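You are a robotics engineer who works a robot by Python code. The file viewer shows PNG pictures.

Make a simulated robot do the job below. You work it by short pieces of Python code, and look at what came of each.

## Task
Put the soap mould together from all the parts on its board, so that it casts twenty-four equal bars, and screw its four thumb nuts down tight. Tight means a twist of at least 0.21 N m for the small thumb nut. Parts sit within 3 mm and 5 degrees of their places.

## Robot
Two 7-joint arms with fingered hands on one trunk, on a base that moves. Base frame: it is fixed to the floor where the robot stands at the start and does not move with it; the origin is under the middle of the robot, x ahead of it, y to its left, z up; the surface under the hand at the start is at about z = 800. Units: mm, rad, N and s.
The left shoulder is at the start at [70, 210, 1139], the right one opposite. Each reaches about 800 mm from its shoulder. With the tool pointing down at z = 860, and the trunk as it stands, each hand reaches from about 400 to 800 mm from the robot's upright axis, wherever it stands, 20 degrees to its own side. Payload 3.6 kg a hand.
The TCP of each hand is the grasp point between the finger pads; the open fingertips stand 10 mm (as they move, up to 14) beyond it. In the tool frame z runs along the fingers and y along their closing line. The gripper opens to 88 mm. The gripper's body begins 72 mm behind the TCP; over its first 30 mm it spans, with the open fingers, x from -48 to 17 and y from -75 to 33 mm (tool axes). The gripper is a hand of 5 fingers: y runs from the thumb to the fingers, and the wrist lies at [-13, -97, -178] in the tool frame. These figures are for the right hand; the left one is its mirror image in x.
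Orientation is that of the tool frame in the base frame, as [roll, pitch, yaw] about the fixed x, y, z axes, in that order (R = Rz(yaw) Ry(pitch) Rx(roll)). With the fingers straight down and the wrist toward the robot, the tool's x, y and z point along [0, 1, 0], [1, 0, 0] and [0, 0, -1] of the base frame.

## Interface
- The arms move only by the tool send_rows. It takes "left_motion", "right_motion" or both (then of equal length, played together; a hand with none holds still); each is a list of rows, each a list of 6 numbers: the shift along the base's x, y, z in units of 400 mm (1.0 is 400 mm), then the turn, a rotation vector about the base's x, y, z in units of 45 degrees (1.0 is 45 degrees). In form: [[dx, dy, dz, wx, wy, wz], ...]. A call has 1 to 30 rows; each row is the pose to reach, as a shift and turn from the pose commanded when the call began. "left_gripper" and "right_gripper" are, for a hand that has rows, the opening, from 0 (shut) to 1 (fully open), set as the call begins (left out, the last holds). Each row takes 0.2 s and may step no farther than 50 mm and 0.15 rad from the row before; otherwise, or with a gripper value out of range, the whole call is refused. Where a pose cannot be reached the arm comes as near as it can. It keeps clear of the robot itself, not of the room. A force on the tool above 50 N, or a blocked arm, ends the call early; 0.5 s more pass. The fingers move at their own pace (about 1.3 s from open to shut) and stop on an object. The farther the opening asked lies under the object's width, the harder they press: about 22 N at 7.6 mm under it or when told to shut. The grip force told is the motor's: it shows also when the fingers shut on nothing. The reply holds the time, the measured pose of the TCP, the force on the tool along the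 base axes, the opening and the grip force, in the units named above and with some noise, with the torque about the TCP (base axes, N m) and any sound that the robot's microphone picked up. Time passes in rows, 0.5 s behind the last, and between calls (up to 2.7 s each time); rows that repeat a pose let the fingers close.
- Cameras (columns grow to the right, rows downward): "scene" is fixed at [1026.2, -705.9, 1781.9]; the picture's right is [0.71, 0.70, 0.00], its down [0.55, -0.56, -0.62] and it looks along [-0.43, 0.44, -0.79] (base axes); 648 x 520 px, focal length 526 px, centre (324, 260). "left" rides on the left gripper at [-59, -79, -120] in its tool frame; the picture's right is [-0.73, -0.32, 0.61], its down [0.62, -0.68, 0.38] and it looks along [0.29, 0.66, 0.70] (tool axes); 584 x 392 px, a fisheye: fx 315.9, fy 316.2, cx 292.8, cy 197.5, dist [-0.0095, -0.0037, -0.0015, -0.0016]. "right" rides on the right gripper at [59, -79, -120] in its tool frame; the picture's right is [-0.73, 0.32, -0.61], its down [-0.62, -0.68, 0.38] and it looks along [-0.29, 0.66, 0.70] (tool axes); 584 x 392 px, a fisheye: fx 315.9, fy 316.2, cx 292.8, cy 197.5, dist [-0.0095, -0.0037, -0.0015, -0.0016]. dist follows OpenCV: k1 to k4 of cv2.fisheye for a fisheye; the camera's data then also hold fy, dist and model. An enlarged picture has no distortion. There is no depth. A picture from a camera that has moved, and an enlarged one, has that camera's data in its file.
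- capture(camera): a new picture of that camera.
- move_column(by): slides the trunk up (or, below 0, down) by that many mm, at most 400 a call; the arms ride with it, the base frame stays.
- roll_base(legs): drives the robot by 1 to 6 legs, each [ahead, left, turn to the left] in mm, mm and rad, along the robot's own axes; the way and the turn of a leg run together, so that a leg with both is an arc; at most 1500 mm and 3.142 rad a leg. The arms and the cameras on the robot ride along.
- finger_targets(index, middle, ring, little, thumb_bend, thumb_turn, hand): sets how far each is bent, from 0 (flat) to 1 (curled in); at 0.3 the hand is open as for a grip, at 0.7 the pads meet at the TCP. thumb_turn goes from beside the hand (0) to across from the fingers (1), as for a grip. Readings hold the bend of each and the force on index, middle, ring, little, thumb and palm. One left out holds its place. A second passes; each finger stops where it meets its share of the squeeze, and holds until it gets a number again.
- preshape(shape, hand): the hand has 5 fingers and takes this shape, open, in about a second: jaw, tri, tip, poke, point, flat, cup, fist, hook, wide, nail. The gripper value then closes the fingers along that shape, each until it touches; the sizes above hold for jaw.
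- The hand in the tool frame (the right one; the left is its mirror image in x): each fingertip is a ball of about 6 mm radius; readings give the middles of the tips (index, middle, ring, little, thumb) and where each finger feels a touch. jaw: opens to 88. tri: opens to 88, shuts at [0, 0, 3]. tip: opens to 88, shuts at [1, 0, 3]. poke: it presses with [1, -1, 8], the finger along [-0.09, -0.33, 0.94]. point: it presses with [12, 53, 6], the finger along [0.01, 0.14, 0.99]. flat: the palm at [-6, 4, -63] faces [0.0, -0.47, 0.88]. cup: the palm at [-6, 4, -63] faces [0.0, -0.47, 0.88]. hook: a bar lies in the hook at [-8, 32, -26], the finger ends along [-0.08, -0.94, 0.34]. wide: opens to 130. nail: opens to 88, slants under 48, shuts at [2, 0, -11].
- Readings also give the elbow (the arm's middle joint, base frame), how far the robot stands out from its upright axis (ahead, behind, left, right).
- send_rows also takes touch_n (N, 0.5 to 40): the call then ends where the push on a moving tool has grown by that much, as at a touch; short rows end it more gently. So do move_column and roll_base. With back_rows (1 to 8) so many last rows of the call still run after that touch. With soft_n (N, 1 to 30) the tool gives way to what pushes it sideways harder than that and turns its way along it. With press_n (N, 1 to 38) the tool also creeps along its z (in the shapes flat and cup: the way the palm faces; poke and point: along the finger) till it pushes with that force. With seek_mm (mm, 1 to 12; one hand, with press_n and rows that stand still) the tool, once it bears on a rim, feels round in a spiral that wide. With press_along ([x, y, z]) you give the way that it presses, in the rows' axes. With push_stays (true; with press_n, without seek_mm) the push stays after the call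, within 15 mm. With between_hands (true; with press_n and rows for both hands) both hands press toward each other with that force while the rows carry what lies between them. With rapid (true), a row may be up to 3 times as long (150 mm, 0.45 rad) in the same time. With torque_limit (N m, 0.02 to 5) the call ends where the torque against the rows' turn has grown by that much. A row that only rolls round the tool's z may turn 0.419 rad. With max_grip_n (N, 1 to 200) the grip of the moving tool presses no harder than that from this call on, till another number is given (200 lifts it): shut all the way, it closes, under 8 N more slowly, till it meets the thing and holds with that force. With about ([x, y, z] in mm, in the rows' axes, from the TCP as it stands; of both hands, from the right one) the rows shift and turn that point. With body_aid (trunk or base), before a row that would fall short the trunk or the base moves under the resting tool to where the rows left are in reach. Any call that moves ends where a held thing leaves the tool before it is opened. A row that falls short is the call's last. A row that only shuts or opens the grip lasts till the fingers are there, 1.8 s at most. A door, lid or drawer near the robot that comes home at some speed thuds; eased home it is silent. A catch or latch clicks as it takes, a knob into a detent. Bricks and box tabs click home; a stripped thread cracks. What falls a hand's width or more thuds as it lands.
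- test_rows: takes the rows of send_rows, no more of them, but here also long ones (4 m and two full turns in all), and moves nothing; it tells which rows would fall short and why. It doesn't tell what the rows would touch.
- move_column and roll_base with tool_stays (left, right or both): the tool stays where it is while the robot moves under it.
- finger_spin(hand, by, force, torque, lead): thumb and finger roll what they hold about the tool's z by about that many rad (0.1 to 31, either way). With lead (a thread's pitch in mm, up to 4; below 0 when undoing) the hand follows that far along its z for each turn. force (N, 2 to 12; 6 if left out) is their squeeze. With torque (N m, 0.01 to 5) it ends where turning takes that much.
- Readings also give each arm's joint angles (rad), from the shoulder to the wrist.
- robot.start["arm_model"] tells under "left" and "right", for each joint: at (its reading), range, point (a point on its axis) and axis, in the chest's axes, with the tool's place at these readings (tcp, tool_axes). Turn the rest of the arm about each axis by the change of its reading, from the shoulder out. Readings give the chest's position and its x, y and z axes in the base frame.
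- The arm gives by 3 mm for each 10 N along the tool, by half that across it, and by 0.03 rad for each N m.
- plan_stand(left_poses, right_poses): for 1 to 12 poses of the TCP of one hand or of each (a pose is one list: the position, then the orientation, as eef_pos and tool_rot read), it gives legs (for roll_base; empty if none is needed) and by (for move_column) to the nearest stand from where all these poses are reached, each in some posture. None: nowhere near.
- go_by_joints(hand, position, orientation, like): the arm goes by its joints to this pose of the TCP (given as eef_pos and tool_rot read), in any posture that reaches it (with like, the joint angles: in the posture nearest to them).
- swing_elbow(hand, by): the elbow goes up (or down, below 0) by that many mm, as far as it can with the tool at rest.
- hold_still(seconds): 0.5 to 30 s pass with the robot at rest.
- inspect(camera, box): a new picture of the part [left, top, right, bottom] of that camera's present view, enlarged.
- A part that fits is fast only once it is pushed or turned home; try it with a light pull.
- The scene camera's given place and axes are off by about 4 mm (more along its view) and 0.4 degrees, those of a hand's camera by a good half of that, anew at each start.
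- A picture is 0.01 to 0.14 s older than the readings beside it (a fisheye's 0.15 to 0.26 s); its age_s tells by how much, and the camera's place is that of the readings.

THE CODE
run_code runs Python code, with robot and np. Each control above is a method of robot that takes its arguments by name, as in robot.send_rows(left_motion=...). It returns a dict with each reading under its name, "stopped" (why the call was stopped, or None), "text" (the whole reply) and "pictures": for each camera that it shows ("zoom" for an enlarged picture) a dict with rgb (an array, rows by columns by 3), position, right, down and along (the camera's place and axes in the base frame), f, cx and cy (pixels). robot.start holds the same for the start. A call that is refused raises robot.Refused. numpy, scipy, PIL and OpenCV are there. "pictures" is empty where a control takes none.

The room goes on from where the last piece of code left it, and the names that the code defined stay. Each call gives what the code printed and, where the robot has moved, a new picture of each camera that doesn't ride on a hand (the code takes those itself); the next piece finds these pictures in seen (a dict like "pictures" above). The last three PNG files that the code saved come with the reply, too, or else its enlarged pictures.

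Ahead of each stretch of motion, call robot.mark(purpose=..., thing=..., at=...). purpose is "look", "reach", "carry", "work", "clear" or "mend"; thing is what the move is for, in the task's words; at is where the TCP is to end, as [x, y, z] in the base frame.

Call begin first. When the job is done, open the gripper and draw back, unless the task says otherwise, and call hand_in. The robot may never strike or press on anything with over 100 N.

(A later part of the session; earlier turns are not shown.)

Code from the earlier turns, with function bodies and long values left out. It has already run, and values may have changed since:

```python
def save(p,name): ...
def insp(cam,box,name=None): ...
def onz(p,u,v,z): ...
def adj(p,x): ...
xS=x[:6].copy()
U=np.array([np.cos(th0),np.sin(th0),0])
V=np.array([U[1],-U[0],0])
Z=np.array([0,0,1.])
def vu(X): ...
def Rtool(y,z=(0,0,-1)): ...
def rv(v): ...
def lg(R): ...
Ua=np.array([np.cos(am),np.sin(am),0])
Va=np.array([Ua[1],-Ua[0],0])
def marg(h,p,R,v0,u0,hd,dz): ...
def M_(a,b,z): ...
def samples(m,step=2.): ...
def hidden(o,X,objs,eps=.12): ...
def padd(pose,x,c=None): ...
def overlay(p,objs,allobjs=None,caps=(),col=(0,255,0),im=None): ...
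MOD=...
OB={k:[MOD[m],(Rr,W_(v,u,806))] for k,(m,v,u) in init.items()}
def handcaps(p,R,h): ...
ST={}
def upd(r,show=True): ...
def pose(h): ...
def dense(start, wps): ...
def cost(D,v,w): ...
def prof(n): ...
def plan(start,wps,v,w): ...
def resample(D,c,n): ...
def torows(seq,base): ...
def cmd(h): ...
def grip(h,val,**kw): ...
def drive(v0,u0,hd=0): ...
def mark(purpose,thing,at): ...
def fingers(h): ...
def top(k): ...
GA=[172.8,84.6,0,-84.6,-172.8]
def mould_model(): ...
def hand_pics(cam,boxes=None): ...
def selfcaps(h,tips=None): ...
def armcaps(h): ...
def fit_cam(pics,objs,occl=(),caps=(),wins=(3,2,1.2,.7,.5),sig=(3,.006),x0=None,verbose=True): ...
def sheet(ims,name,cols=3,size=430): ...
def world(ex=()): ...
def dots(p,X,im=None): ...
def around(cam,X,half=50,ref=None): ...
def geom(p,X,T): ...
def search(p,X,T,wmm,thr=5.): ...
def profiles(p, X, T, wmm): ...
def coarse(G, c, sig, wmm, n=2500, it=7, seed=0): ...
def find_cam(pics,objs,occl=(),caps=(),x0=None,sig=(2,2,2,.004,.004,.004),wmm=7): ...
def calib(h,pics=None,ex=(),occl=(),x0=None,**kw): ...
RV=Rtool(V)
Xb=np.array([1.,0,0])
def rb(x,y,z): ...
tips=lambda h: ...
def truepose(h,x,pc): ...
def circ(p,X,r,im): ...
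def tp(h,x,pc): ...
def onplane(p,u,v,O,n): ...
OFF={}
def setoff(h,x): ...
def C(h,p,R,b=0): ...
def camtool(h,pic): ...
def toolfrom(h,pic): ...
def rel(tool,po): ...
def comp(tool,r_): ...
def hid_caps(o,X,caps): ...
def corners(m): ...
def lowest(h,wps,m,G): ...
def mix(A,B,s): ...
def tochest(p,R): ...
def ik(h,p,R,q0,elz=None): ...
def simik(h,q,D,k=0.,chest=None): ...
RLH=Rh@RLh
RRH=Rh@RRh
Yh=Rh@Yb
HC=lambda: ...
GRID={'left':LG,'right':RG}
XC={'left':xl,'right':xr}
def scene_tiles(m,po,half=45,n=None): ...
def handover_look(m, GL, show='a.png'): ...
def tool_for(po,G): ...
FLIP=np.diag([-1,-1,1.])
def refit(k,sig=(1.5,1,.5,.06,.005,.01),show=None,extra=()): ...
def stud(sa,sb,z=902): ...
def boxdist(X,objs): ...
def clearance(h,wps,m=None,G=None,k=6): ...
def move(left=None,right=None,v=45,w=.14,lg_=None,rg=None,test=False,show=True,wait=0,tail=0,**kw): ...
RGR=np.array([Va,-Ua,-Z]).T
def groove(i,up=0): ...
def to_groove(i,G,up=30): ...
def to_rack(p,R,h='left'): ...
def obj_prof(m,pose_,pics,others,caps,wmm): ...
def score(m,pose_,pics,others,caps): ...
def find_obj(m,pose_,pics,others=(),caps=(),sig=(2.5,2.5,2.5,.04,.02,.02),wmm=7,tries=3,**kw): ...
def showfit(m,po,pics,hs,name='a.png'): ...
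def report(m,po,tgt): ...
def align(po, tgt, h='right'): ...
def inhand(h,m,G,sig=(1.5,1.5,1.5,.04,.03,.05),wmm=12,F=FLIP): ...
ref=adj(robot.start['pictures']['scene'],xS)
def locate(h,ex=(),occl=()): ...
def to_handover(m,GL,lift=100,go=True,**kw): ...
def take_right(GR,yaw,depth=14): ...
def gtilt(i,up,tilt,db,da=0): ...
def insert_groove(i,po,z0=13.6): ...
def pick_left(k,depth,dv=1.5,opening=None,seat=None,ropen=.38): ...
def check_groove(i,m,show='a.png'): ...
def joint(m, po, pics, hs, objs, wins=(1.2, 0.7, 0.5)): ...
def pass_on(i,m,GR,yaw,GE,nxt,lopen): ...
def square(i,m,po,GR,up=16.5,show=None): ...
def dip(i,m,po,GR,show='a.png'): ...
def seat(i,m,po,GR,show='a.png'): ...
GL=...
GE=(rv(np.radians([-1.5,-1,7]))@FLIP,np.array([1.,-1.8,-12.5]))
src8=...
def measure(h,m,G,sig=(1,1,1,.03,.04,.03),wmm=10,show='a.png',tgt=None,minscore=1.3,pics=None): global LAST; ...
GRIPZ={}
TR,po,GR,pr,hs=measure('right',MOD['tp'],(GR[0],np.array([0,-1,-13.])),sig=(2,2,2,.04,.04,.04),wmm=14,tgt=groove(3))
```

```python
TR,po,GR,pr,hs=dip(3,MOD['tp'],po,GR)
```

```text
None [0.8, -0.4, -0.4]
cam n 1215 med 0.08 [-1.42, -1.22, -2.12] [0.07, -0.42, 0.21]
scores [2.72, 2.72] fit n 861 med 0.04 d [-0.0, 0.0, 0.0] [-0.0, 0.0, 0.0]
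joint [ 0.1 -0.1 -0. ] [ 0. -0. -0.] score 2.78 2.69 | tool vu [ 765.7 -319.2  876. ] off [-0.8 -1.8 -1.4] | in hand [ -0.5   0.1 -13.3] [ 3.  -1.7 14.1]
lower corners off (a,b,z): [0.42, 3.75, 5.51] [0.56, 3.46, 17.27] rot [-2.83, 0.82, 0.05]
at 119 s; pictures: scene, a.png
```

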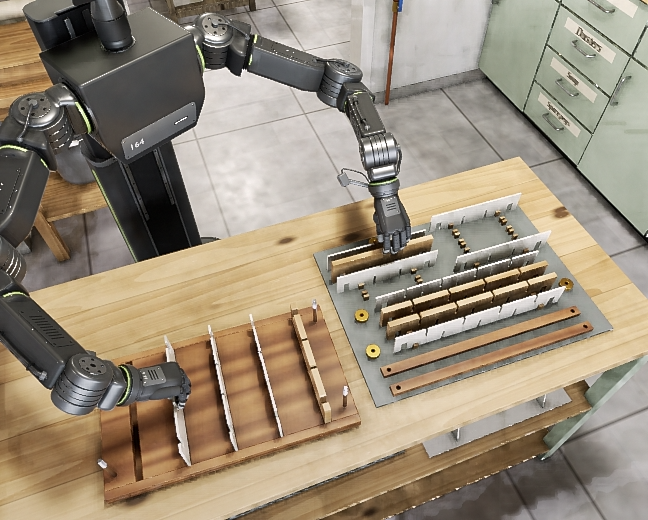

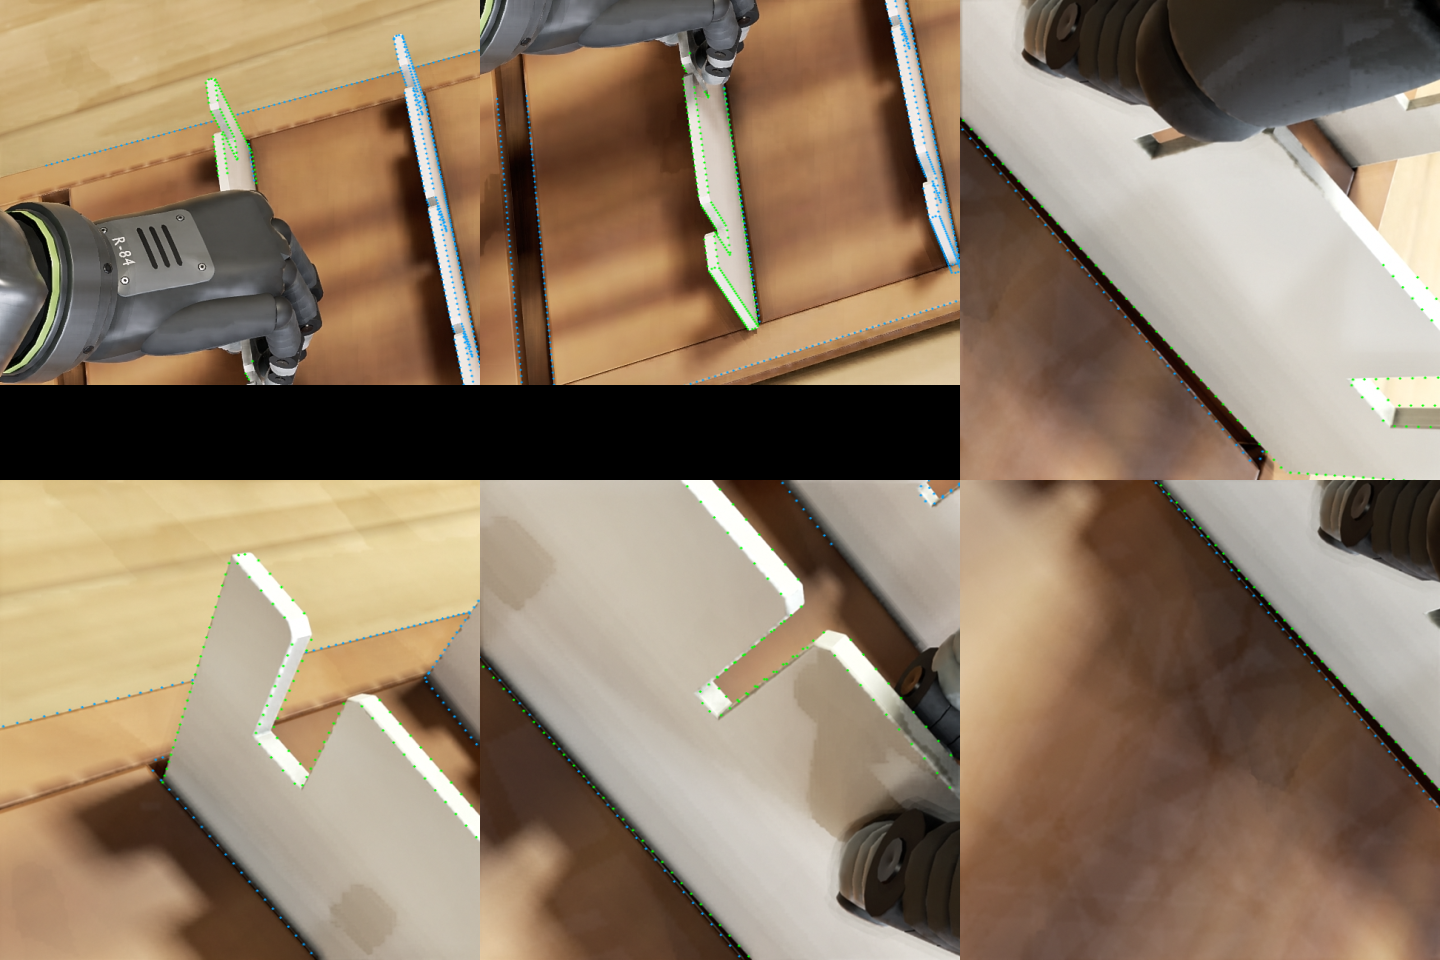

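```python
TR,po,GR,pr,hs=seat(3,MOD['tp'],po,GR)
```

```text
None [1.3, -0.6, 4.3]
cam n 963 med 0.08 [-1.17, -1.67, -2.56] [-0.25, -0.44, 0.22]
scores [2.35, 2.35] fit n 615 med 0.04 d [-0.0, 0.0, -0.0] [-0.0, -0.0, -0.0]
joint [-0.1  0.1  0.1] [-0.   0.   0.1] score 2.31 2.39 | tool vu [ 763.8 -318.2  864.1] off [-0.9 -1.9 -3.5] | in hand [ -1.1  -0.1 -14.4] [ 3.1 -1.5 14.1]
lower corners off (a,b,z): [0.34, -0.1, -0.01] [0.44, -0.1, 0.82] rot [-0.2, -0.29, 0.02]
at 121 s; pictures: scene, a.png
```

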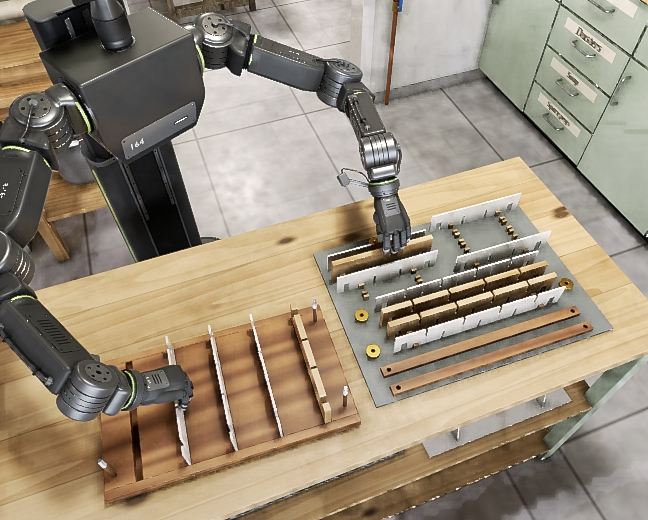

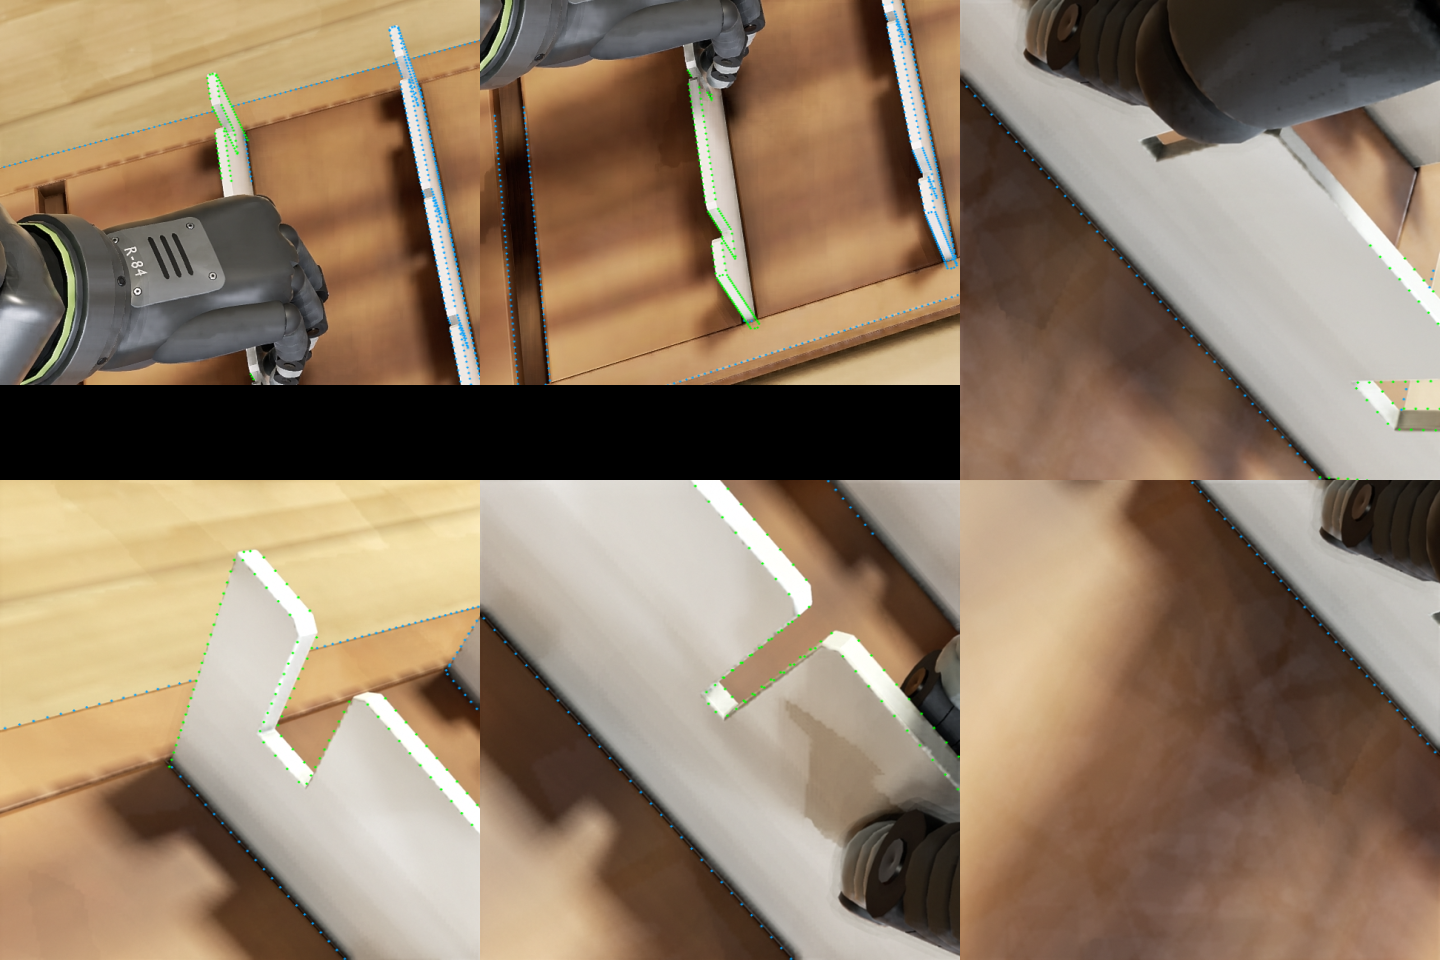

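```python
OB['G3']=[MOD['tp'],po]
def pick_left(k,depth,dv=1.5,opening=None,seat=None,ropen=.38,force=9):
    TL,pl=locate('left',ex=[g for g in OB if g[0]=='G']);pk=top(k)-Z*depth+V*dv+U*.5;p,R=cmd('right')
    mark('reach','next tall plate in the rack',pk)
    r=move(left=[C('left',pk+Z*17,RV,6),C('left',pk,RV)],right=[(p+(seat if seat is not None else 0),R)],lg_=opening,v=9);fingers('left')
    r=upd(robot.send_rows(left_motion=[[0]*6],right_motion=[[0]*6],left_gripper=0,right_gripper=ropen,max_grip_n=force));fingers('left')
    TL,pl=locate('left',ex=[k]+[g for g in OB if g[0]=='G']);refit(k,extra=pl);GL=rel(TL,OB[k][1]);print(GL[1],np.degrees(lg(GL[0]@np.diag([1,-1,-1.]))));return GL
def to_handover(m,GL,lift=100,tw=0,**kw):
    p,R=cmd('left');HL=HC()+Yh*27;p1=p+Z*lift;R1=rv([0,0,-np.radians(tw)])@R
    wl=[(p+Z*12,R,4),(p+Z*35,R1,8),(p1,R1,22),(p1*.65+HL*.35+Z*45,mix(R1,RLH,.3),120),(HL,RLH)]
    p,R=cmd('right');e=HC()-Yh*58
    wr=[(p+Z*70,R,35),(e-Yh*70-Z*25,mix(R,RRH,.85),70),(e,RRH)]
    print(clearance('left',wl,m,GL,14),clearance('right',wr,k=10))
    if move(left=wl,right=wr,test=True):
        mark('carry','tall plate, turned over from hand to hand',HL);r=move(left=wl,right=wr,v=36,**kw);print(ST['left_joint angles'],ST['right_joint angles']);fingers('left');return True
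GL=pick_left('A2',7.5,dv=.8,seat=Va*1.0+Z*.7,ropen=.42,force=11)
check_groove(3,MOD['tp'],None)
if ST['left_finger forces'][4]>5:
    held=OB.pop('A2')
    if to_handover(MOD['tw'],GL,tw=6):
        GL,GR,TR,p2=handover_look(MOD['tw'],(rv(np.radians([1,4,-10]))@np.diag([1,-1,-1.]),np.array([4,-3,61.])))
```

```text
cam n 2117 med 0.07 [1.53, 0.38, -1.06] [-0.07, -0.04, 0.11]
left true vu [579.  170.9 893.1] off [ 0.8  1.3 -1.2] [0.2 0.  0.2]
t 123.0 stop None
 l vu [579.4 168.2 868.4] F [1.0, -0.7, 0.5] T [0.01, 0.02, -0.02] w 21.6 g 0.1
 r vu [ 764.1 -316.1  867.7] F [-0.3, 0.0, 3.9] T [-0.03, -0.02, -0.01] w 0.0 g 9.3
left [[-4.6, 15.8, 3.0], [10.3, 16.4, 2.8], [23.0, 16.4, 0.1], [36.0, 17.8, -9.6], [-0.4, -16.9, 1.8]] [0.1, 0.0, 0.1, 0.0, 0.1, 0.0] [0.61, 0.61, 0.61, 0.6, 0.6, 1.0]
t 125.5 stop None
 l vu [579.9 168.  868.6] F [0.2, 0.1, 0.6] T [0.02, -0.02, -0.06] w 5.6 g 11.1
 r vu [ 764.4 -317.3  865.3] F [0.4, 0.2, -0.3] T [0.01, 0.0, 0.03] w 36.3 g 0.0
left [[-4.0, 8.2, 2.4], [9.0, 8.5, 2.8], [23.1, 8.2, 0.5], [36.4, 6.4, -9.3], [0.3, -11.7, 3.4]] [5.1, 3.1, 0.9, 2.5, 11.1, 0.0] [0.68, 0.68, 0.68, 0.71, 0.66, 1.0]
cam n 1432 med 0.07 [0.54, 0.99, -2.36] [-0.18, -0.03, 0.06]
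left true vu [580.2 170.5 866.2] off [ 1.1  0.7 -1.4] [0.4 0.  0.1]
scores [2.31, 2.31] fit n 973 med 0.06 d [-0.0, 0.0, 0.0] [0.0, 0.0, -0.0]
A2 foot [579.  170.5 806. ] top [577.3 170.4 874. ] rot [-0.8 -1.6  0.3]
[-0.2 -1.1 60.2] [-1.5 -0.1 -0.4]
cam n 955 med 0.07 [-0.97, -1.34, -2.36] [0.06, -0.32, 0.18]
right true vu [ 764.3 -318.8  864.1] off [-0.7 -1.3 -1.2] [ 0.1 -0.3  0.2]
scores [2.3, 2.3] fit n 645 med 0.04 d [-0.0, -0.0, 0.0] [-0.0, 0.0, -0.0]
G3 foot [ 765.4 -319.2  878.3] top [ 765.6 -319.   810.3] rot [ 0.4 -0.2  0. ]
lower corners off (a,b,z): [0.31, -0.08, -0.08] [0.42, -0.08, 0.73] rot [-0.19, 0.16, 0.03]
[22, 22, 22, 22, 22, 21, 19, 17, 14, 12, 12, 13, 21, 35, 49, 57, 61, 64, 69, 69, 76, 97, 112] [8, 8, 8, 8, 16, 34, 48, 58, 78, 87, 100, 128, 137, 149, 152, 155, 158, 161]
18 rows: ['every row is in reach']
t 129.7 stop None
 l vu [ 515.4  -10.4 1079.8] F [0.2, 0.0, -0.4] T [0.01, -0.02, 0.01] w 5.9 g 10.9
 r vu [ 547.5  -90.9 1079.9] F [-0.1, 0.3, -0.7] T [0.01, 0.02, 0.0] w 36.1 g 0.1
[0.651, 0.88, -0.67, 2.072, 1.583, -0.361, 1.143] [1.466, 1.028, -1.703, 2.227, 2.623, 0.398, 0.365]
left [[-4.9, 8.1, 3.6], [9.0, 8.5, 2.8], [24.4, 7.4, -0.4], [37.7, 2.4, -10.7], [1.0, -12.2, 3.3]] [6.4, 3.4, 1.1, 0.8, 11.2, 0.0] [0.68, 0.69, 0.69, 0.71, 0.66, 1.0]
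scores [2.21, 2.21] fit n 546 med 0.05 d [0.0, -0.01, 0.01] [0.01, 0.0, -0.0]
in left [-0.5 -2.5 60.3] [ 0.1 -0.9 -4.8]
scores [2.39, 2.39] fit n 560 med 0.06 d [-0.0, -0.0, -0.0] [0.0, -0.0, 0.0]
in right [-0.  -1.9 25.5] [-0.5 -0.5  4.8] cams differ [3.3 0.4 0.1] [ 0.1  0.3 -0. ]
at 130 s; pictures: scene, a.png
```

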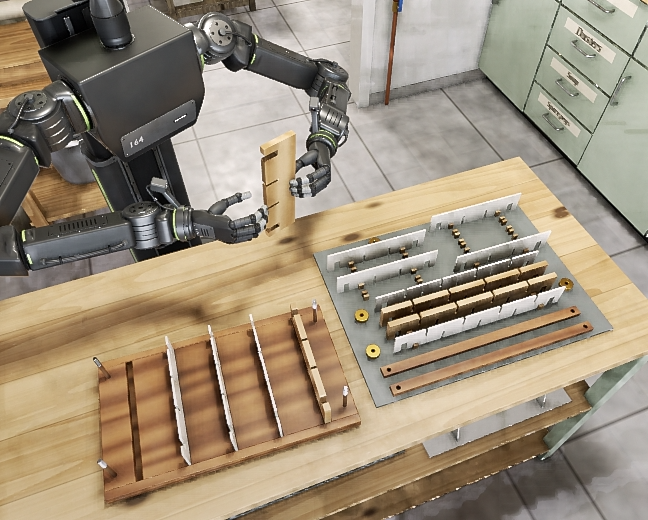

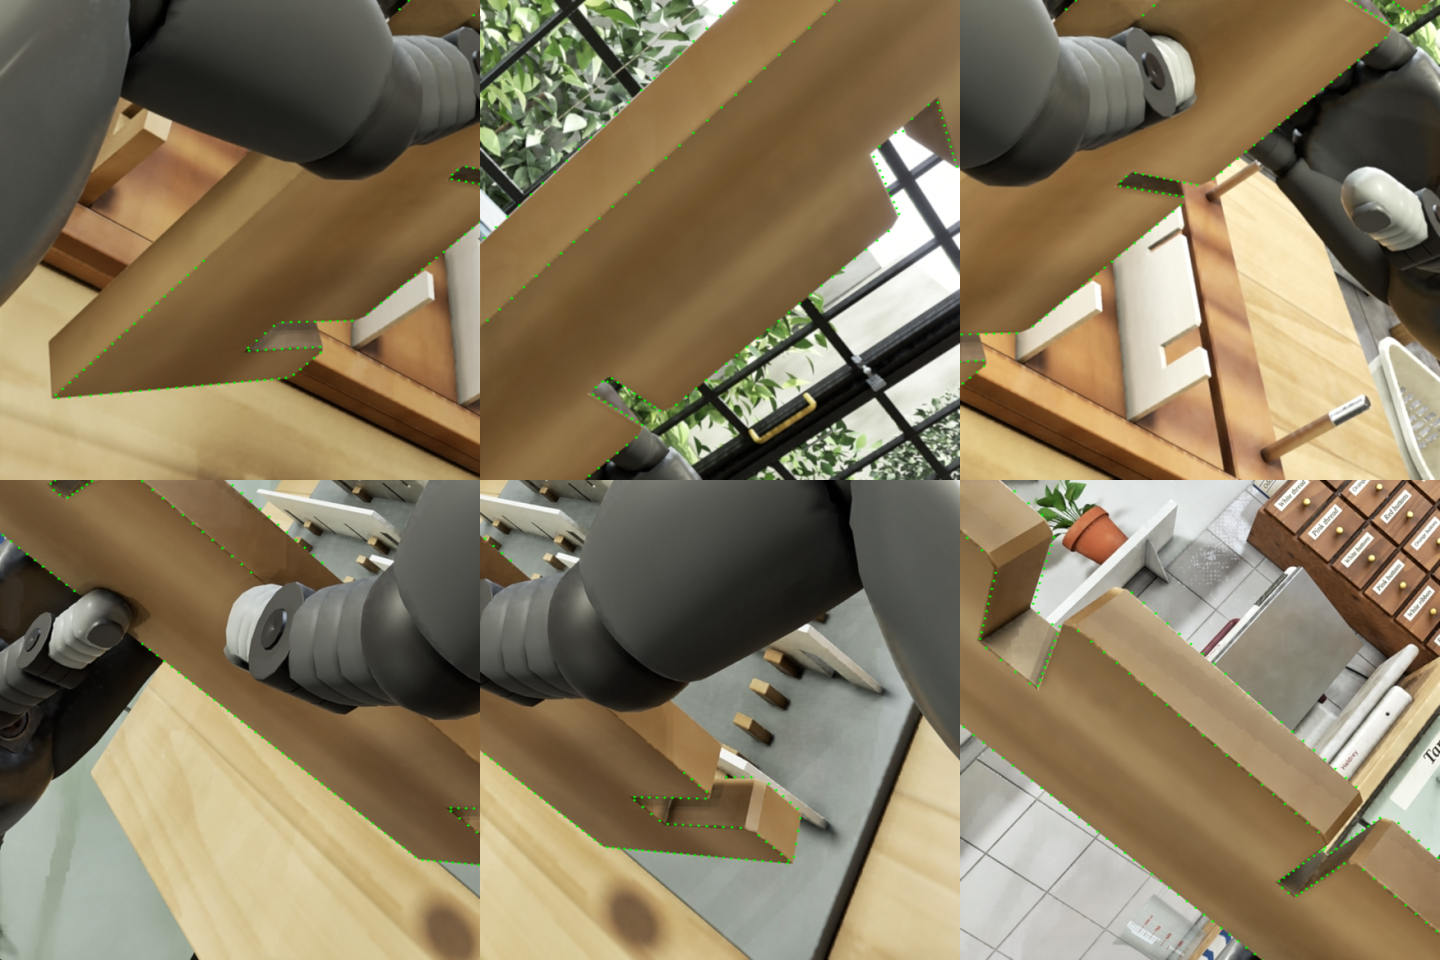

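```python
def take_right(GR,yaw,depth=14,force=10):
    Gd=(rv(np.radians([0,1,yaw]))@FLIP,np.array([-1.,-1.8,-depth]));t=tool_for(comp(cmd('right'),GR),Gd)
    r=move(right=[t],v=16,show=False);grip('right',0,max_grip_n=force);fingers('right');return Gd
mark('reach','slotted edge of the second end wall, to turn it over',HC()-Yh*20)
Gd=take_right(GR,6);m=MOD['tw']
assert ST['right_finger forces'][4]>5
GE=(rv(np.radians([1,-1.5,9]))@FLIP,np.array([-.5,-1.5,-13.5]))
wr=to_groove(4,GE,38);p0,R0=cmd('left');wl=[(p0+Yh*60,R0,40),(rb(410,300,1060),Rtool(Xb))]
print(clearance('right',wr,m,GE,8))
assert move(left=wl,right=wr,test=True)
mark('carry','second end wall into the right wide groove',tool_for(groove(4),GE)[0])
r=move(left=wl,right=wr,lg_=.35,wait=3);print(ST['left_joint angles'],ST['right_joint angles'],ST['left_elbow']);fingers('right')
TR,po,GR,pr,hs=measure('right',m,GE,sig=(2,2,2,.05,.06,.06),wmm=16,tgt=groove(4))
```

```text
t 133.4 stop None
 l vu [ 515.3  -10.3 1080. ] F [0.2, -0.3, -1.0] T [0.03, 0.07, 0.0] w 5.4 g 11.4
 r vu [ 532.1  -52.5 1080.1] F [-0.2, -0.3, 0.6] T [0.0, -0.04, 0.0] w 6.0 g 9.9
right [[4.9, 9.0, 3.8], [-10.3, 7.5, 2.8], [-22.6, 6.0, -0.1], [-36.4, 4.7, -10.3], [0.0, -11.0, 3.9]] [5.2, 1.7, 2.7, 0.4, 10.5, 0.0] [0.67, 0.68, 0.7, 0.71, 0.66, 1.0]
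[124, 126, 128, 130, 133, 137, 132, 120, 108, 90, 72, 50, 54, 50, 67, 65, 35, 24, 25, 27, 28, 29]
16 rows: ['every row is in reach']
t 139.8 stop None
 l vu [ 325.8  164.6 1062.3] F [0.0, 0.1, 0.4] T [-0.03, 0.03, 0.01] w 33.0 g 0.1
 r vu [ 763.6 -405.1  901.8] F [0.2, -0.4, 1.1] T [0.03, 0.02, 0.01] w 4.6 g 10.5
[1.318, 1.51, -0.956, 2.396, 1.326, -1.414, 0.892] [1.379, 1.079, -1.52, 1.035, 2.222, -1.297, -1.424] [69.8, 220.4, 1158.1]
right [[4.9, 9.0, 3.8], [-8.6, 7.7, 3.2], [-22.6, 6.0, -0.1], [-36.4, 4.3, -10.2], [0.0, -11.0, 3.9]] [5.9, 1.7, 2.2, 0.3, 10.0, 0.0] [0.66, 0.68, 0.7, 0.71, 0.67, 1.0]
cam n 1366 med 0.06 [-1.63, -3.06, -3.59] [-0.02, -0.37, 0.05]
scores [2.34, 2.34] fit n 931 med 0.08 d [-0.0, 0.0, -0.0] [0.0, -0.0, -0.0]
joint [-0.7  0.4  0.2] [-0.2  0.1  0.1] score 2.14 2.57 | tool vu [ 763.  -408.1  898.6] off [-0.8 -2.  -3.9] | in hand [ -0.5  -0.2 -14.8] [-0.9 -1.5  8.9]
lower corners off (a,b,z): [0.85, 0.38, 34.66] [2.07, 0.37, 36.21] rot [-0.37, 2.02, 0.3]
at 140 s; pictures: scene, a.png
```

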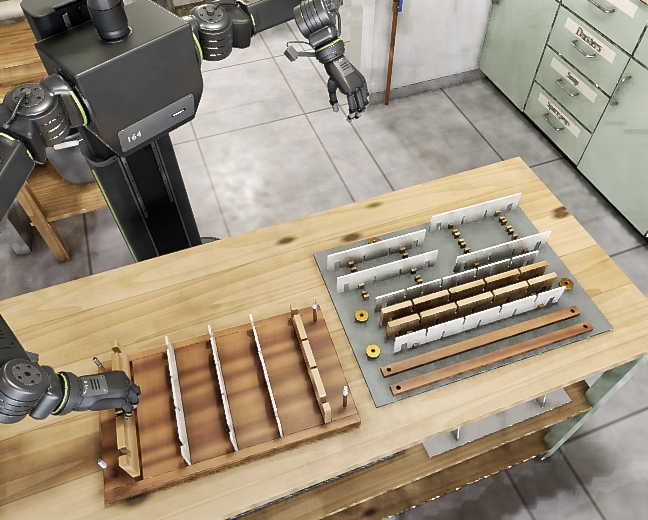

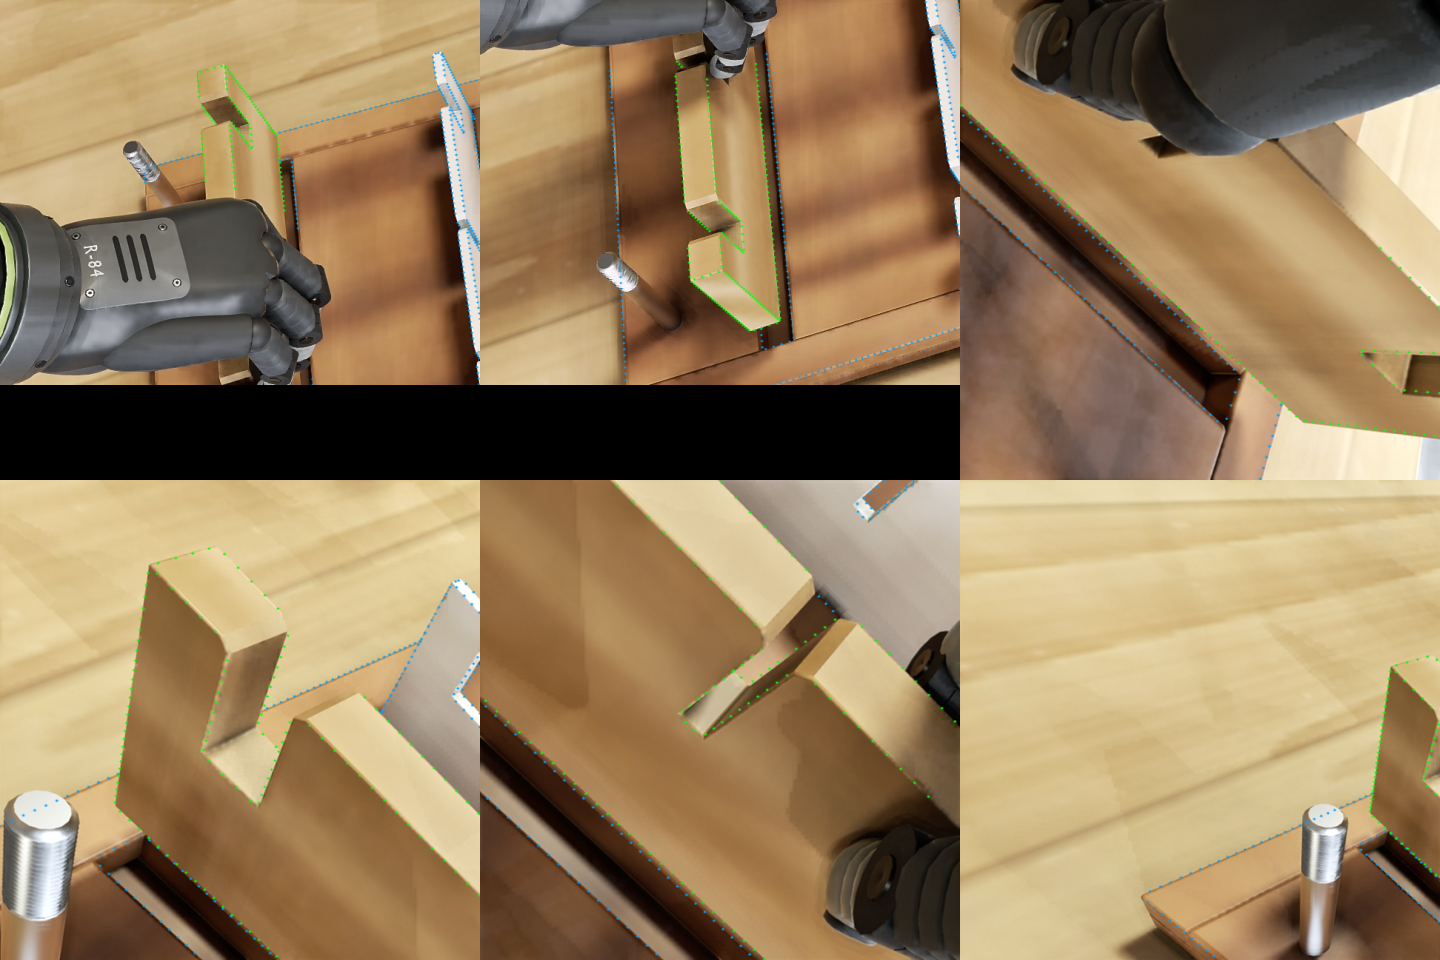

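```python
def near_z(po): return (po[0]@np.array([-119.25,0,68])+po[1])[2]-810
TR,po,GR,pr,hs=square(4,m,po,GR)
TR,po,GR,pr,hs=dip(4,m,po,GR,show=None)
if near_z(po)<10: TR,po,GR,pr,hs=seat(4,m,po,GR)
else: showfit(m,po,pr,hs)
```

```text
2 rows: ['every row is in reach']
cam n 912 med 0.06 [-1.19, -1.29, -1.47] [0.2, -0.59, 0.21]
scores [2.63, 2.63] fit n 960 med 0.07 d [0.0, -0.0, 0.0] [0.0, -0.0, -0.0]
joint [0.8 0.2 0.8] [ 0.2 -0.   0.5] score 2.21 3.04 | tool vu [ 764.1 -406.7  885.4] off [-0.1 -1.2 -1.8] | in hand [ -0.5  -0.8 -15.6] [-1.1 -1.6  9. ]
lower corners off (a,b,z): [1.09, 2.87, 19.55] [0.49, 2.77, 26.39] rot [-1.64, 0.3, -0.14]
None [0.2, -0.1, 0.1]
cam n 711 med 0.08 [-1.39, -2.05, 0.49] [-0.23, -0.43, 0.26]
scores [1.96, 1.96] fit n 714 med 0.06 d [-0.01, 0.0, -0.0] [0.0, -0.0, -0.0]
joint [ 0.4 -0.3 -1.1] [ 0.4 -0.3 -0.3] score 2.10 2.13 | tool vu [ 763.1 -408.6  872. ] off [-1.  -2.4 -1.7] | in hand [  0.4   0.2 -14.3] [-1.1 -2.   9. ]
lower corners off (a,b,z): [-0.12, 1.14, 4.49] [-0.69, 1.02, 12.15] rot [-1.84, 0.28, -0.13]
None [2.0, -1.0, 4.2]
cam n 641 med 0.07 [-1.08, -1.75, -0.13] [-0.44, -0.46, 0.18]
scores [2.05, 2.05] fit n 571 med 0.05 d [0.0, 0.0, -0.0] [-0.0, -0.0, -0.0]
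joint [ 0.3 -0.3 -0.3] [ 0.  -0.1 -0.2] score 2.06 2.08 | tool vu [ 762.7 -408.4  863.8] off [-0.9 -2.9  0.3] | in hand [  0.2   0.6 -14.1] [-0.9 -1.6  8.8]
lower corners off (a,b,z): [-0.59, -0.7, -0.62] [-0.6, -0.71, 0.32] rot [-0.23, -0.59, -0.0]
at 145 s; pictures: scene, a.png
```

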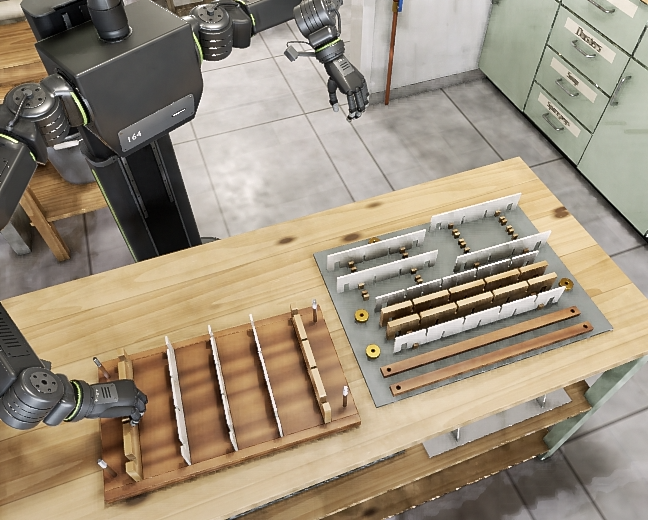

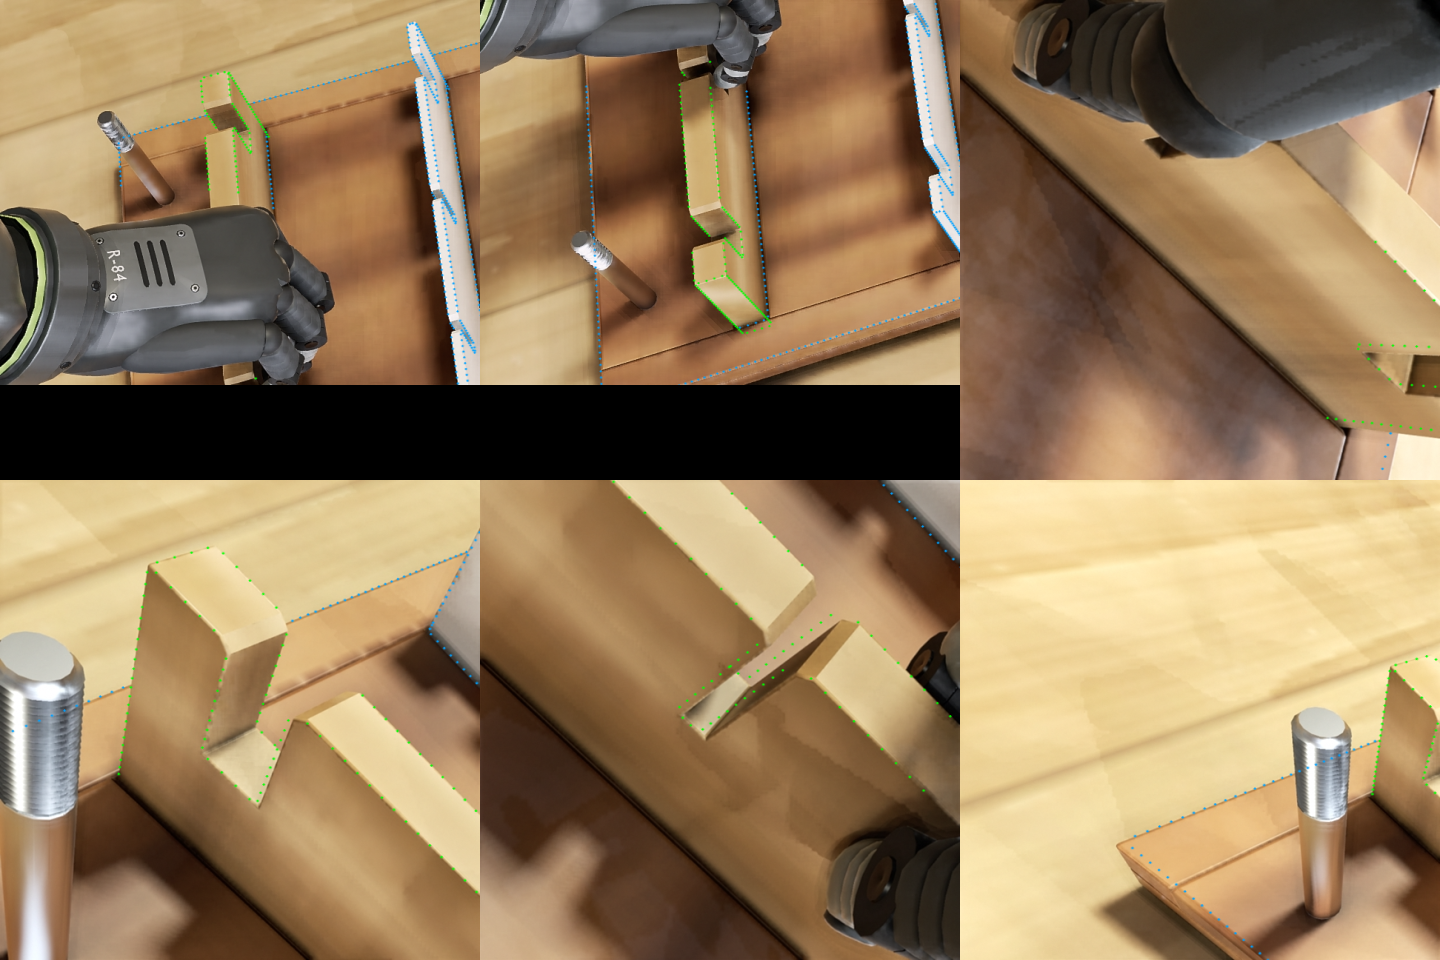

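```python
OB['G4']=[m,po];p,R=cmd('right')
mark('clear','second end wall',M_(-150,-60,1000))
r=move(right=[(p+Z*70,R,35),(M_(-150,-70,1000),RV)],rg=.36,wait=3)
for i in range(5):
    k='G%d'%i;refit(k,sig=(1,1,1,.03,.01,.01));report(OB[k][0],OB[k][1],groove(i))
q=robot.capture(camera='left')['pictures']['left'];save(q,'a.png');a=insp('left',[330,190,584,392],'b.png');print(ST['right_joint angles'])
```

```text
t 152.1 stop None
 l vu [ 325.6  164.8 1062.2] F [-0.1, 0.1, -1.2] T [-0.02, -0.01, 0.02] w 33.0 g 0.0
 r vu [ 694.2 -384.   999.2] F [-1.1, 0.1, 0.2] T [0.0, -0.01, 0.01] w 31.8 g 0.0
scores [2.25, 2.25] fit n 601 med 0.05 d [-0.0, 0.0, -0.0] [-0.0, -0.0, -0.0]
G0 foot [763.9 -60.5 865.8] top [761.2 -59.7 797.8] rot [1.  2.2 0.3]
lower corners off (a,b,z): [1.52, -9.88, -7.33] [2.67, -10.08, -17.04] rot [2.33, 0.63, 0.26]
scores [3.78, 3.78] fit n 653 med 0.04 d [0.09, -0.05, 0.2] [-0.01, -0.02, -0.0]
G1 foot [ 840.4 -155.8 1043.6] top [ 864.6 -155.4  980. ] rot [ -8.9 -18.6  -0.2]
lower corners off (a,b,z): [-2.37, 103.27, 127.6] [-3.84, 87.68, 212.41] rot [-20.83, 0.89, -0.2]
scores [2.48, 2.48] fit n 576 med 0.04 d [0.08, -0.03, 0.2] [-0.0, -0.0, 0.0]
G2 foot [ 762.1 -235.6  868.8] top [ 759.6 -235.9  800.8] rot [ 1.1  2.1 -0.1]
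lower corners off (a,b,z): [-0.96, -7.76, -4.75] [-1.57, -7.92, -13.6] rot [2.13, -0.33, -0.14]
scores [2.57, 2.57] fit n 426 med 0.03 d [-0.14, 0.02, -0.23] [0.01, 0.03, -0.01]
G3 foot [ 763.9 -319.6  875.8] top [ 763.6 -319.7  807.8] rot [-0.   0.5 -0.1]
lower corners off (a,b,z): [-0.29, -2.05, -1.76] [-0.48, -2.05, -2.6] rot [0.2, -0.1, -0.04]
scores [2.35, 2.35] fit n 555 med 0.05 d [0.03, -0.0, 0.05] [-0.0, -0.0, 0.0]
G4 foot [ 759.2 -409.7  870.3] top [ 757.8 -410.8  802.4] rot [ 0.3  1.4 -0.4]
lower corners off (a,b,z): [-2.61, -5.92, -5.13] [-4.1, -5.98, -10.14] rot [1.21, -0.96, -0.35]
[1.536, 1.346, -1.463, 2.098, 0.993, -1.421, 1.246]
at 152 s; pictures: scene, a.png, b.png
```

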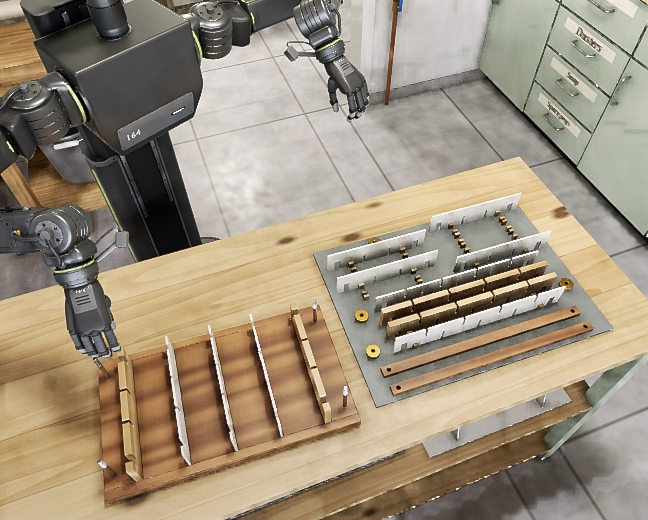

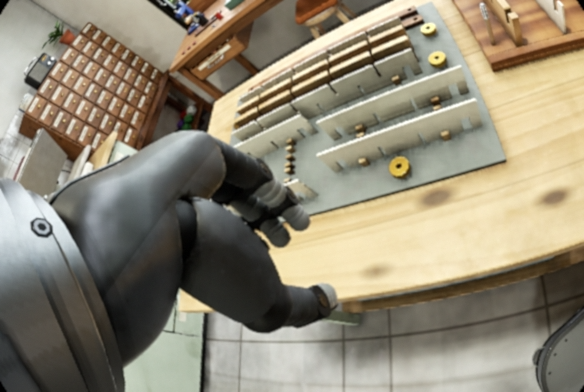

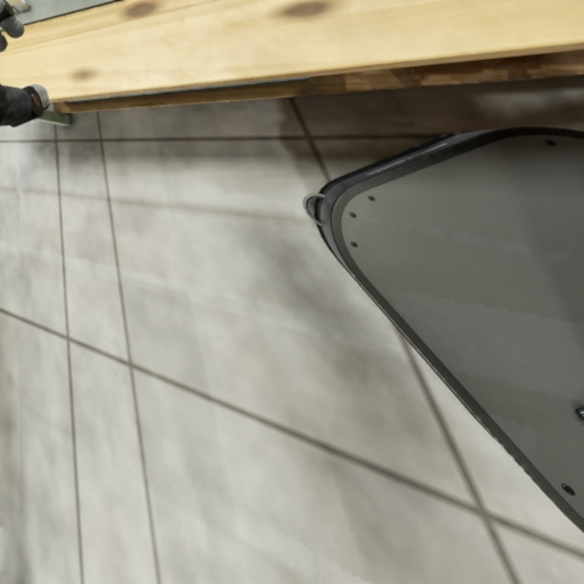

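```python
def groove(i,up=0): return rv(-np.radians(.23)*Ua)@RGR,M_(GA[i]+.1,0,878.3+up)
def lean_fit(k,base,pics=(),show=None):
    m=OB[k][0];hs=scene_tiles(m,base);R,t=base;zz=m['H'] if R[2,2]<0 else 0;c=t+R@np.array([0,0,zz]);best=[]
    for ang in np.arange(-4,4.1,.5):
        po=padd(base,np.r_[0,0,0,R[:,0]*np.radians(ang)],c);best.append((score(m,po,hs+list(pics),world([k]),'auto'),ang,po))
    s,ang,po=max(best,key=lambda x:x[0]);OB[k][1]=po;print(k,'lean',ang,'score %.2f'%s);return hs
for i in range(5): OB['G%d'%i][1]=groove(i)
for i in range(5): lean_fit('G%d'%i,groove(i))
for z in(85,428,700): print(z,[vu(onz(a,*q,z))[:2].round().tolist() for q in((70,113),(290,98),(584,77))])
print('leg foot',vu(onz(a,68,125,0)),'base',[vu(onz(a,*q,200))[:2].round().tolist() for q in((305,205),(440,136),(520,126),(584,130))],[vu(onz(a,*q,100))[:2].round().tolist() for q in((305,205),(440,136),(520,126),(584,130))])
print('cabinet',[vu(onz(ref,*q,0))[:2].round().tolist() for q in((480,70),(560,150),(646,236))])
```

```text
G0 lean 0.0 score 1.58
G1 lean 0.5 score 2.82
G2 lean 0.0 score 1.87
G3 lean 0.0 score 2.04
G4 lean 0.0 score 2.43
85 [[416.0, 602.0], [432.0, -70.0], [445.0, -491.0]]
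428 [[373.0, 437.0], [384.0, -24.0], [393.0, -313.0]]
700 [[339.0, 307.0], [346.0, 12.0], [352.0, -172.0]]
leg foot [376.7 655.6   0. ] base [[191.0, -6.0], [332.0, -243.0], [349.0, -336.0], [343.0, -391.0]] [[182.0, -15.0], [337.0, -276.0], [356.0, -378.0], [349.0, -439.0]]
cabinet [[-1130.0, 1568.0], [-363.0, 1603.0], [252.0, 1631.0]]
at 152 s; pictures: 1065_zoom.png, 1066_zoom.png, 1067_zoom.png
```

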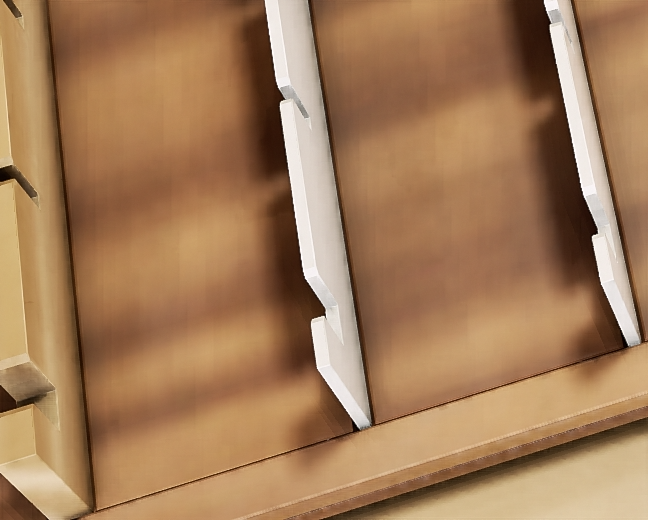

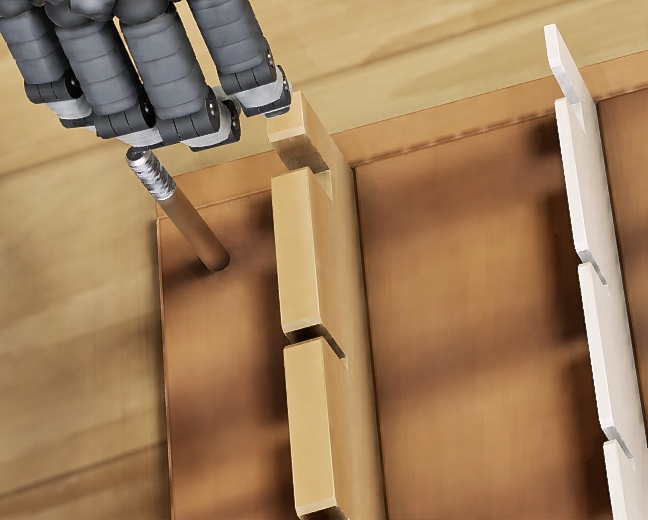

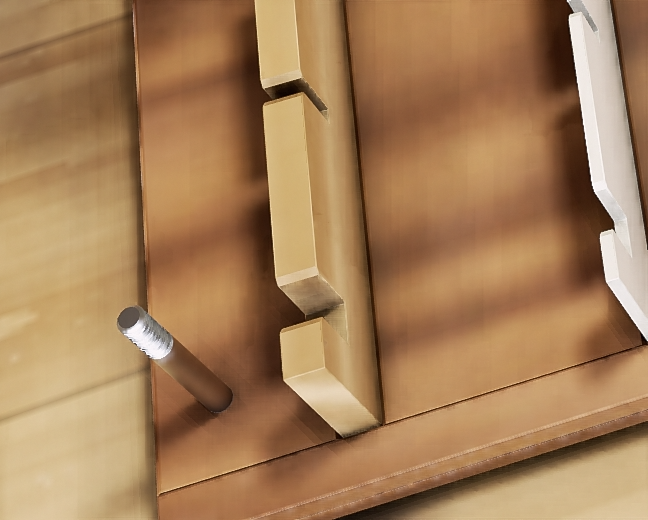

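```python
GOFF=18.5
pk=top('L4')-Z*8+V*1.5-U*GOFF
mark('reach','thin long divider',pk)
r=drive(100,100)
w=[(pk+Z*85+[0,0,0],RV,50),(pk+Z*27+[.5,1,2],RV)]
print(clearance('right',w,k=8))
assert move(right=w,test=True)
r=move(right=w,rg=.16);print(ST['right_joint angles']);fingers('right')
TR,pr=locate('right');Tt=np.array(ST['right_fingertips'])@TR[1].T+TR[0]
a=adj(around('right',pose('right')[0],65),XC['right']);hz=adj(around('scene',TR[0]+[0,-8,10],25,ref),xS)
sheet([circ(q,Tt,6,overlay(q,world(),caps='auto')) for q in(a,hz)],'a.png',2,700)
```

```text
t 155.2 stop None
 l vu [ 336.5  547.7 1060.5] F [0.5, -0.3, 0.9] T [0.04, -0.02, -0.03] w 33.0 g 0.2
 r vu [704.4  -1.8 998.1] F [0.9, 0.5, 1.0] T [0.04, 0.01, 0.01] w 31.8 g 0.1
[136.7, 39.3, -0.001] [104.5  96.5   0. ]
[88, 87, 107, 97, 87, 77, 70, 60, 48, 38, 33, 27, 22, 17]
10 rows: ['every row is in reach']
t 158.4 stop None
 l vu [ 337.4  548.4 1060.5] F [-0.1, 0.4, -0.4] T [0.0, -0.03, 0.04] w 33.0 g 0.1
 r vu [788.7 289.3 883.2] F [0.2, 0.3, 0.6] T [-0.02, -0.04, 0.01] w 12.4 g 0.1
[1.555, 0.274, -1.904, 1.018, 1.066, -1.108, 1.447]
right [[4.3, 13.7, 3.6], [-8.9, 14.0, 4.3], [-22.1, 13.2, 0.7], [-36.0, 14.6, -10.0], [0.6, -14.8, 2.8]] [0.0, 0.1, 0.0, 0.0, 0.0, 0.0] [0.63, 0.63, 0.64, 0.63, 0.64, 1.0]
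cam n 2188 med 0.05 [1.32, 3.22, -2.07] [-0.18, 0.21, 0.14]
right true vu [787.9 293.2 881.7] off [ 1.   4.3 -1.3] [-0.2  0.3 -0.1]
at 158 s; pictures: scene, a.png
```

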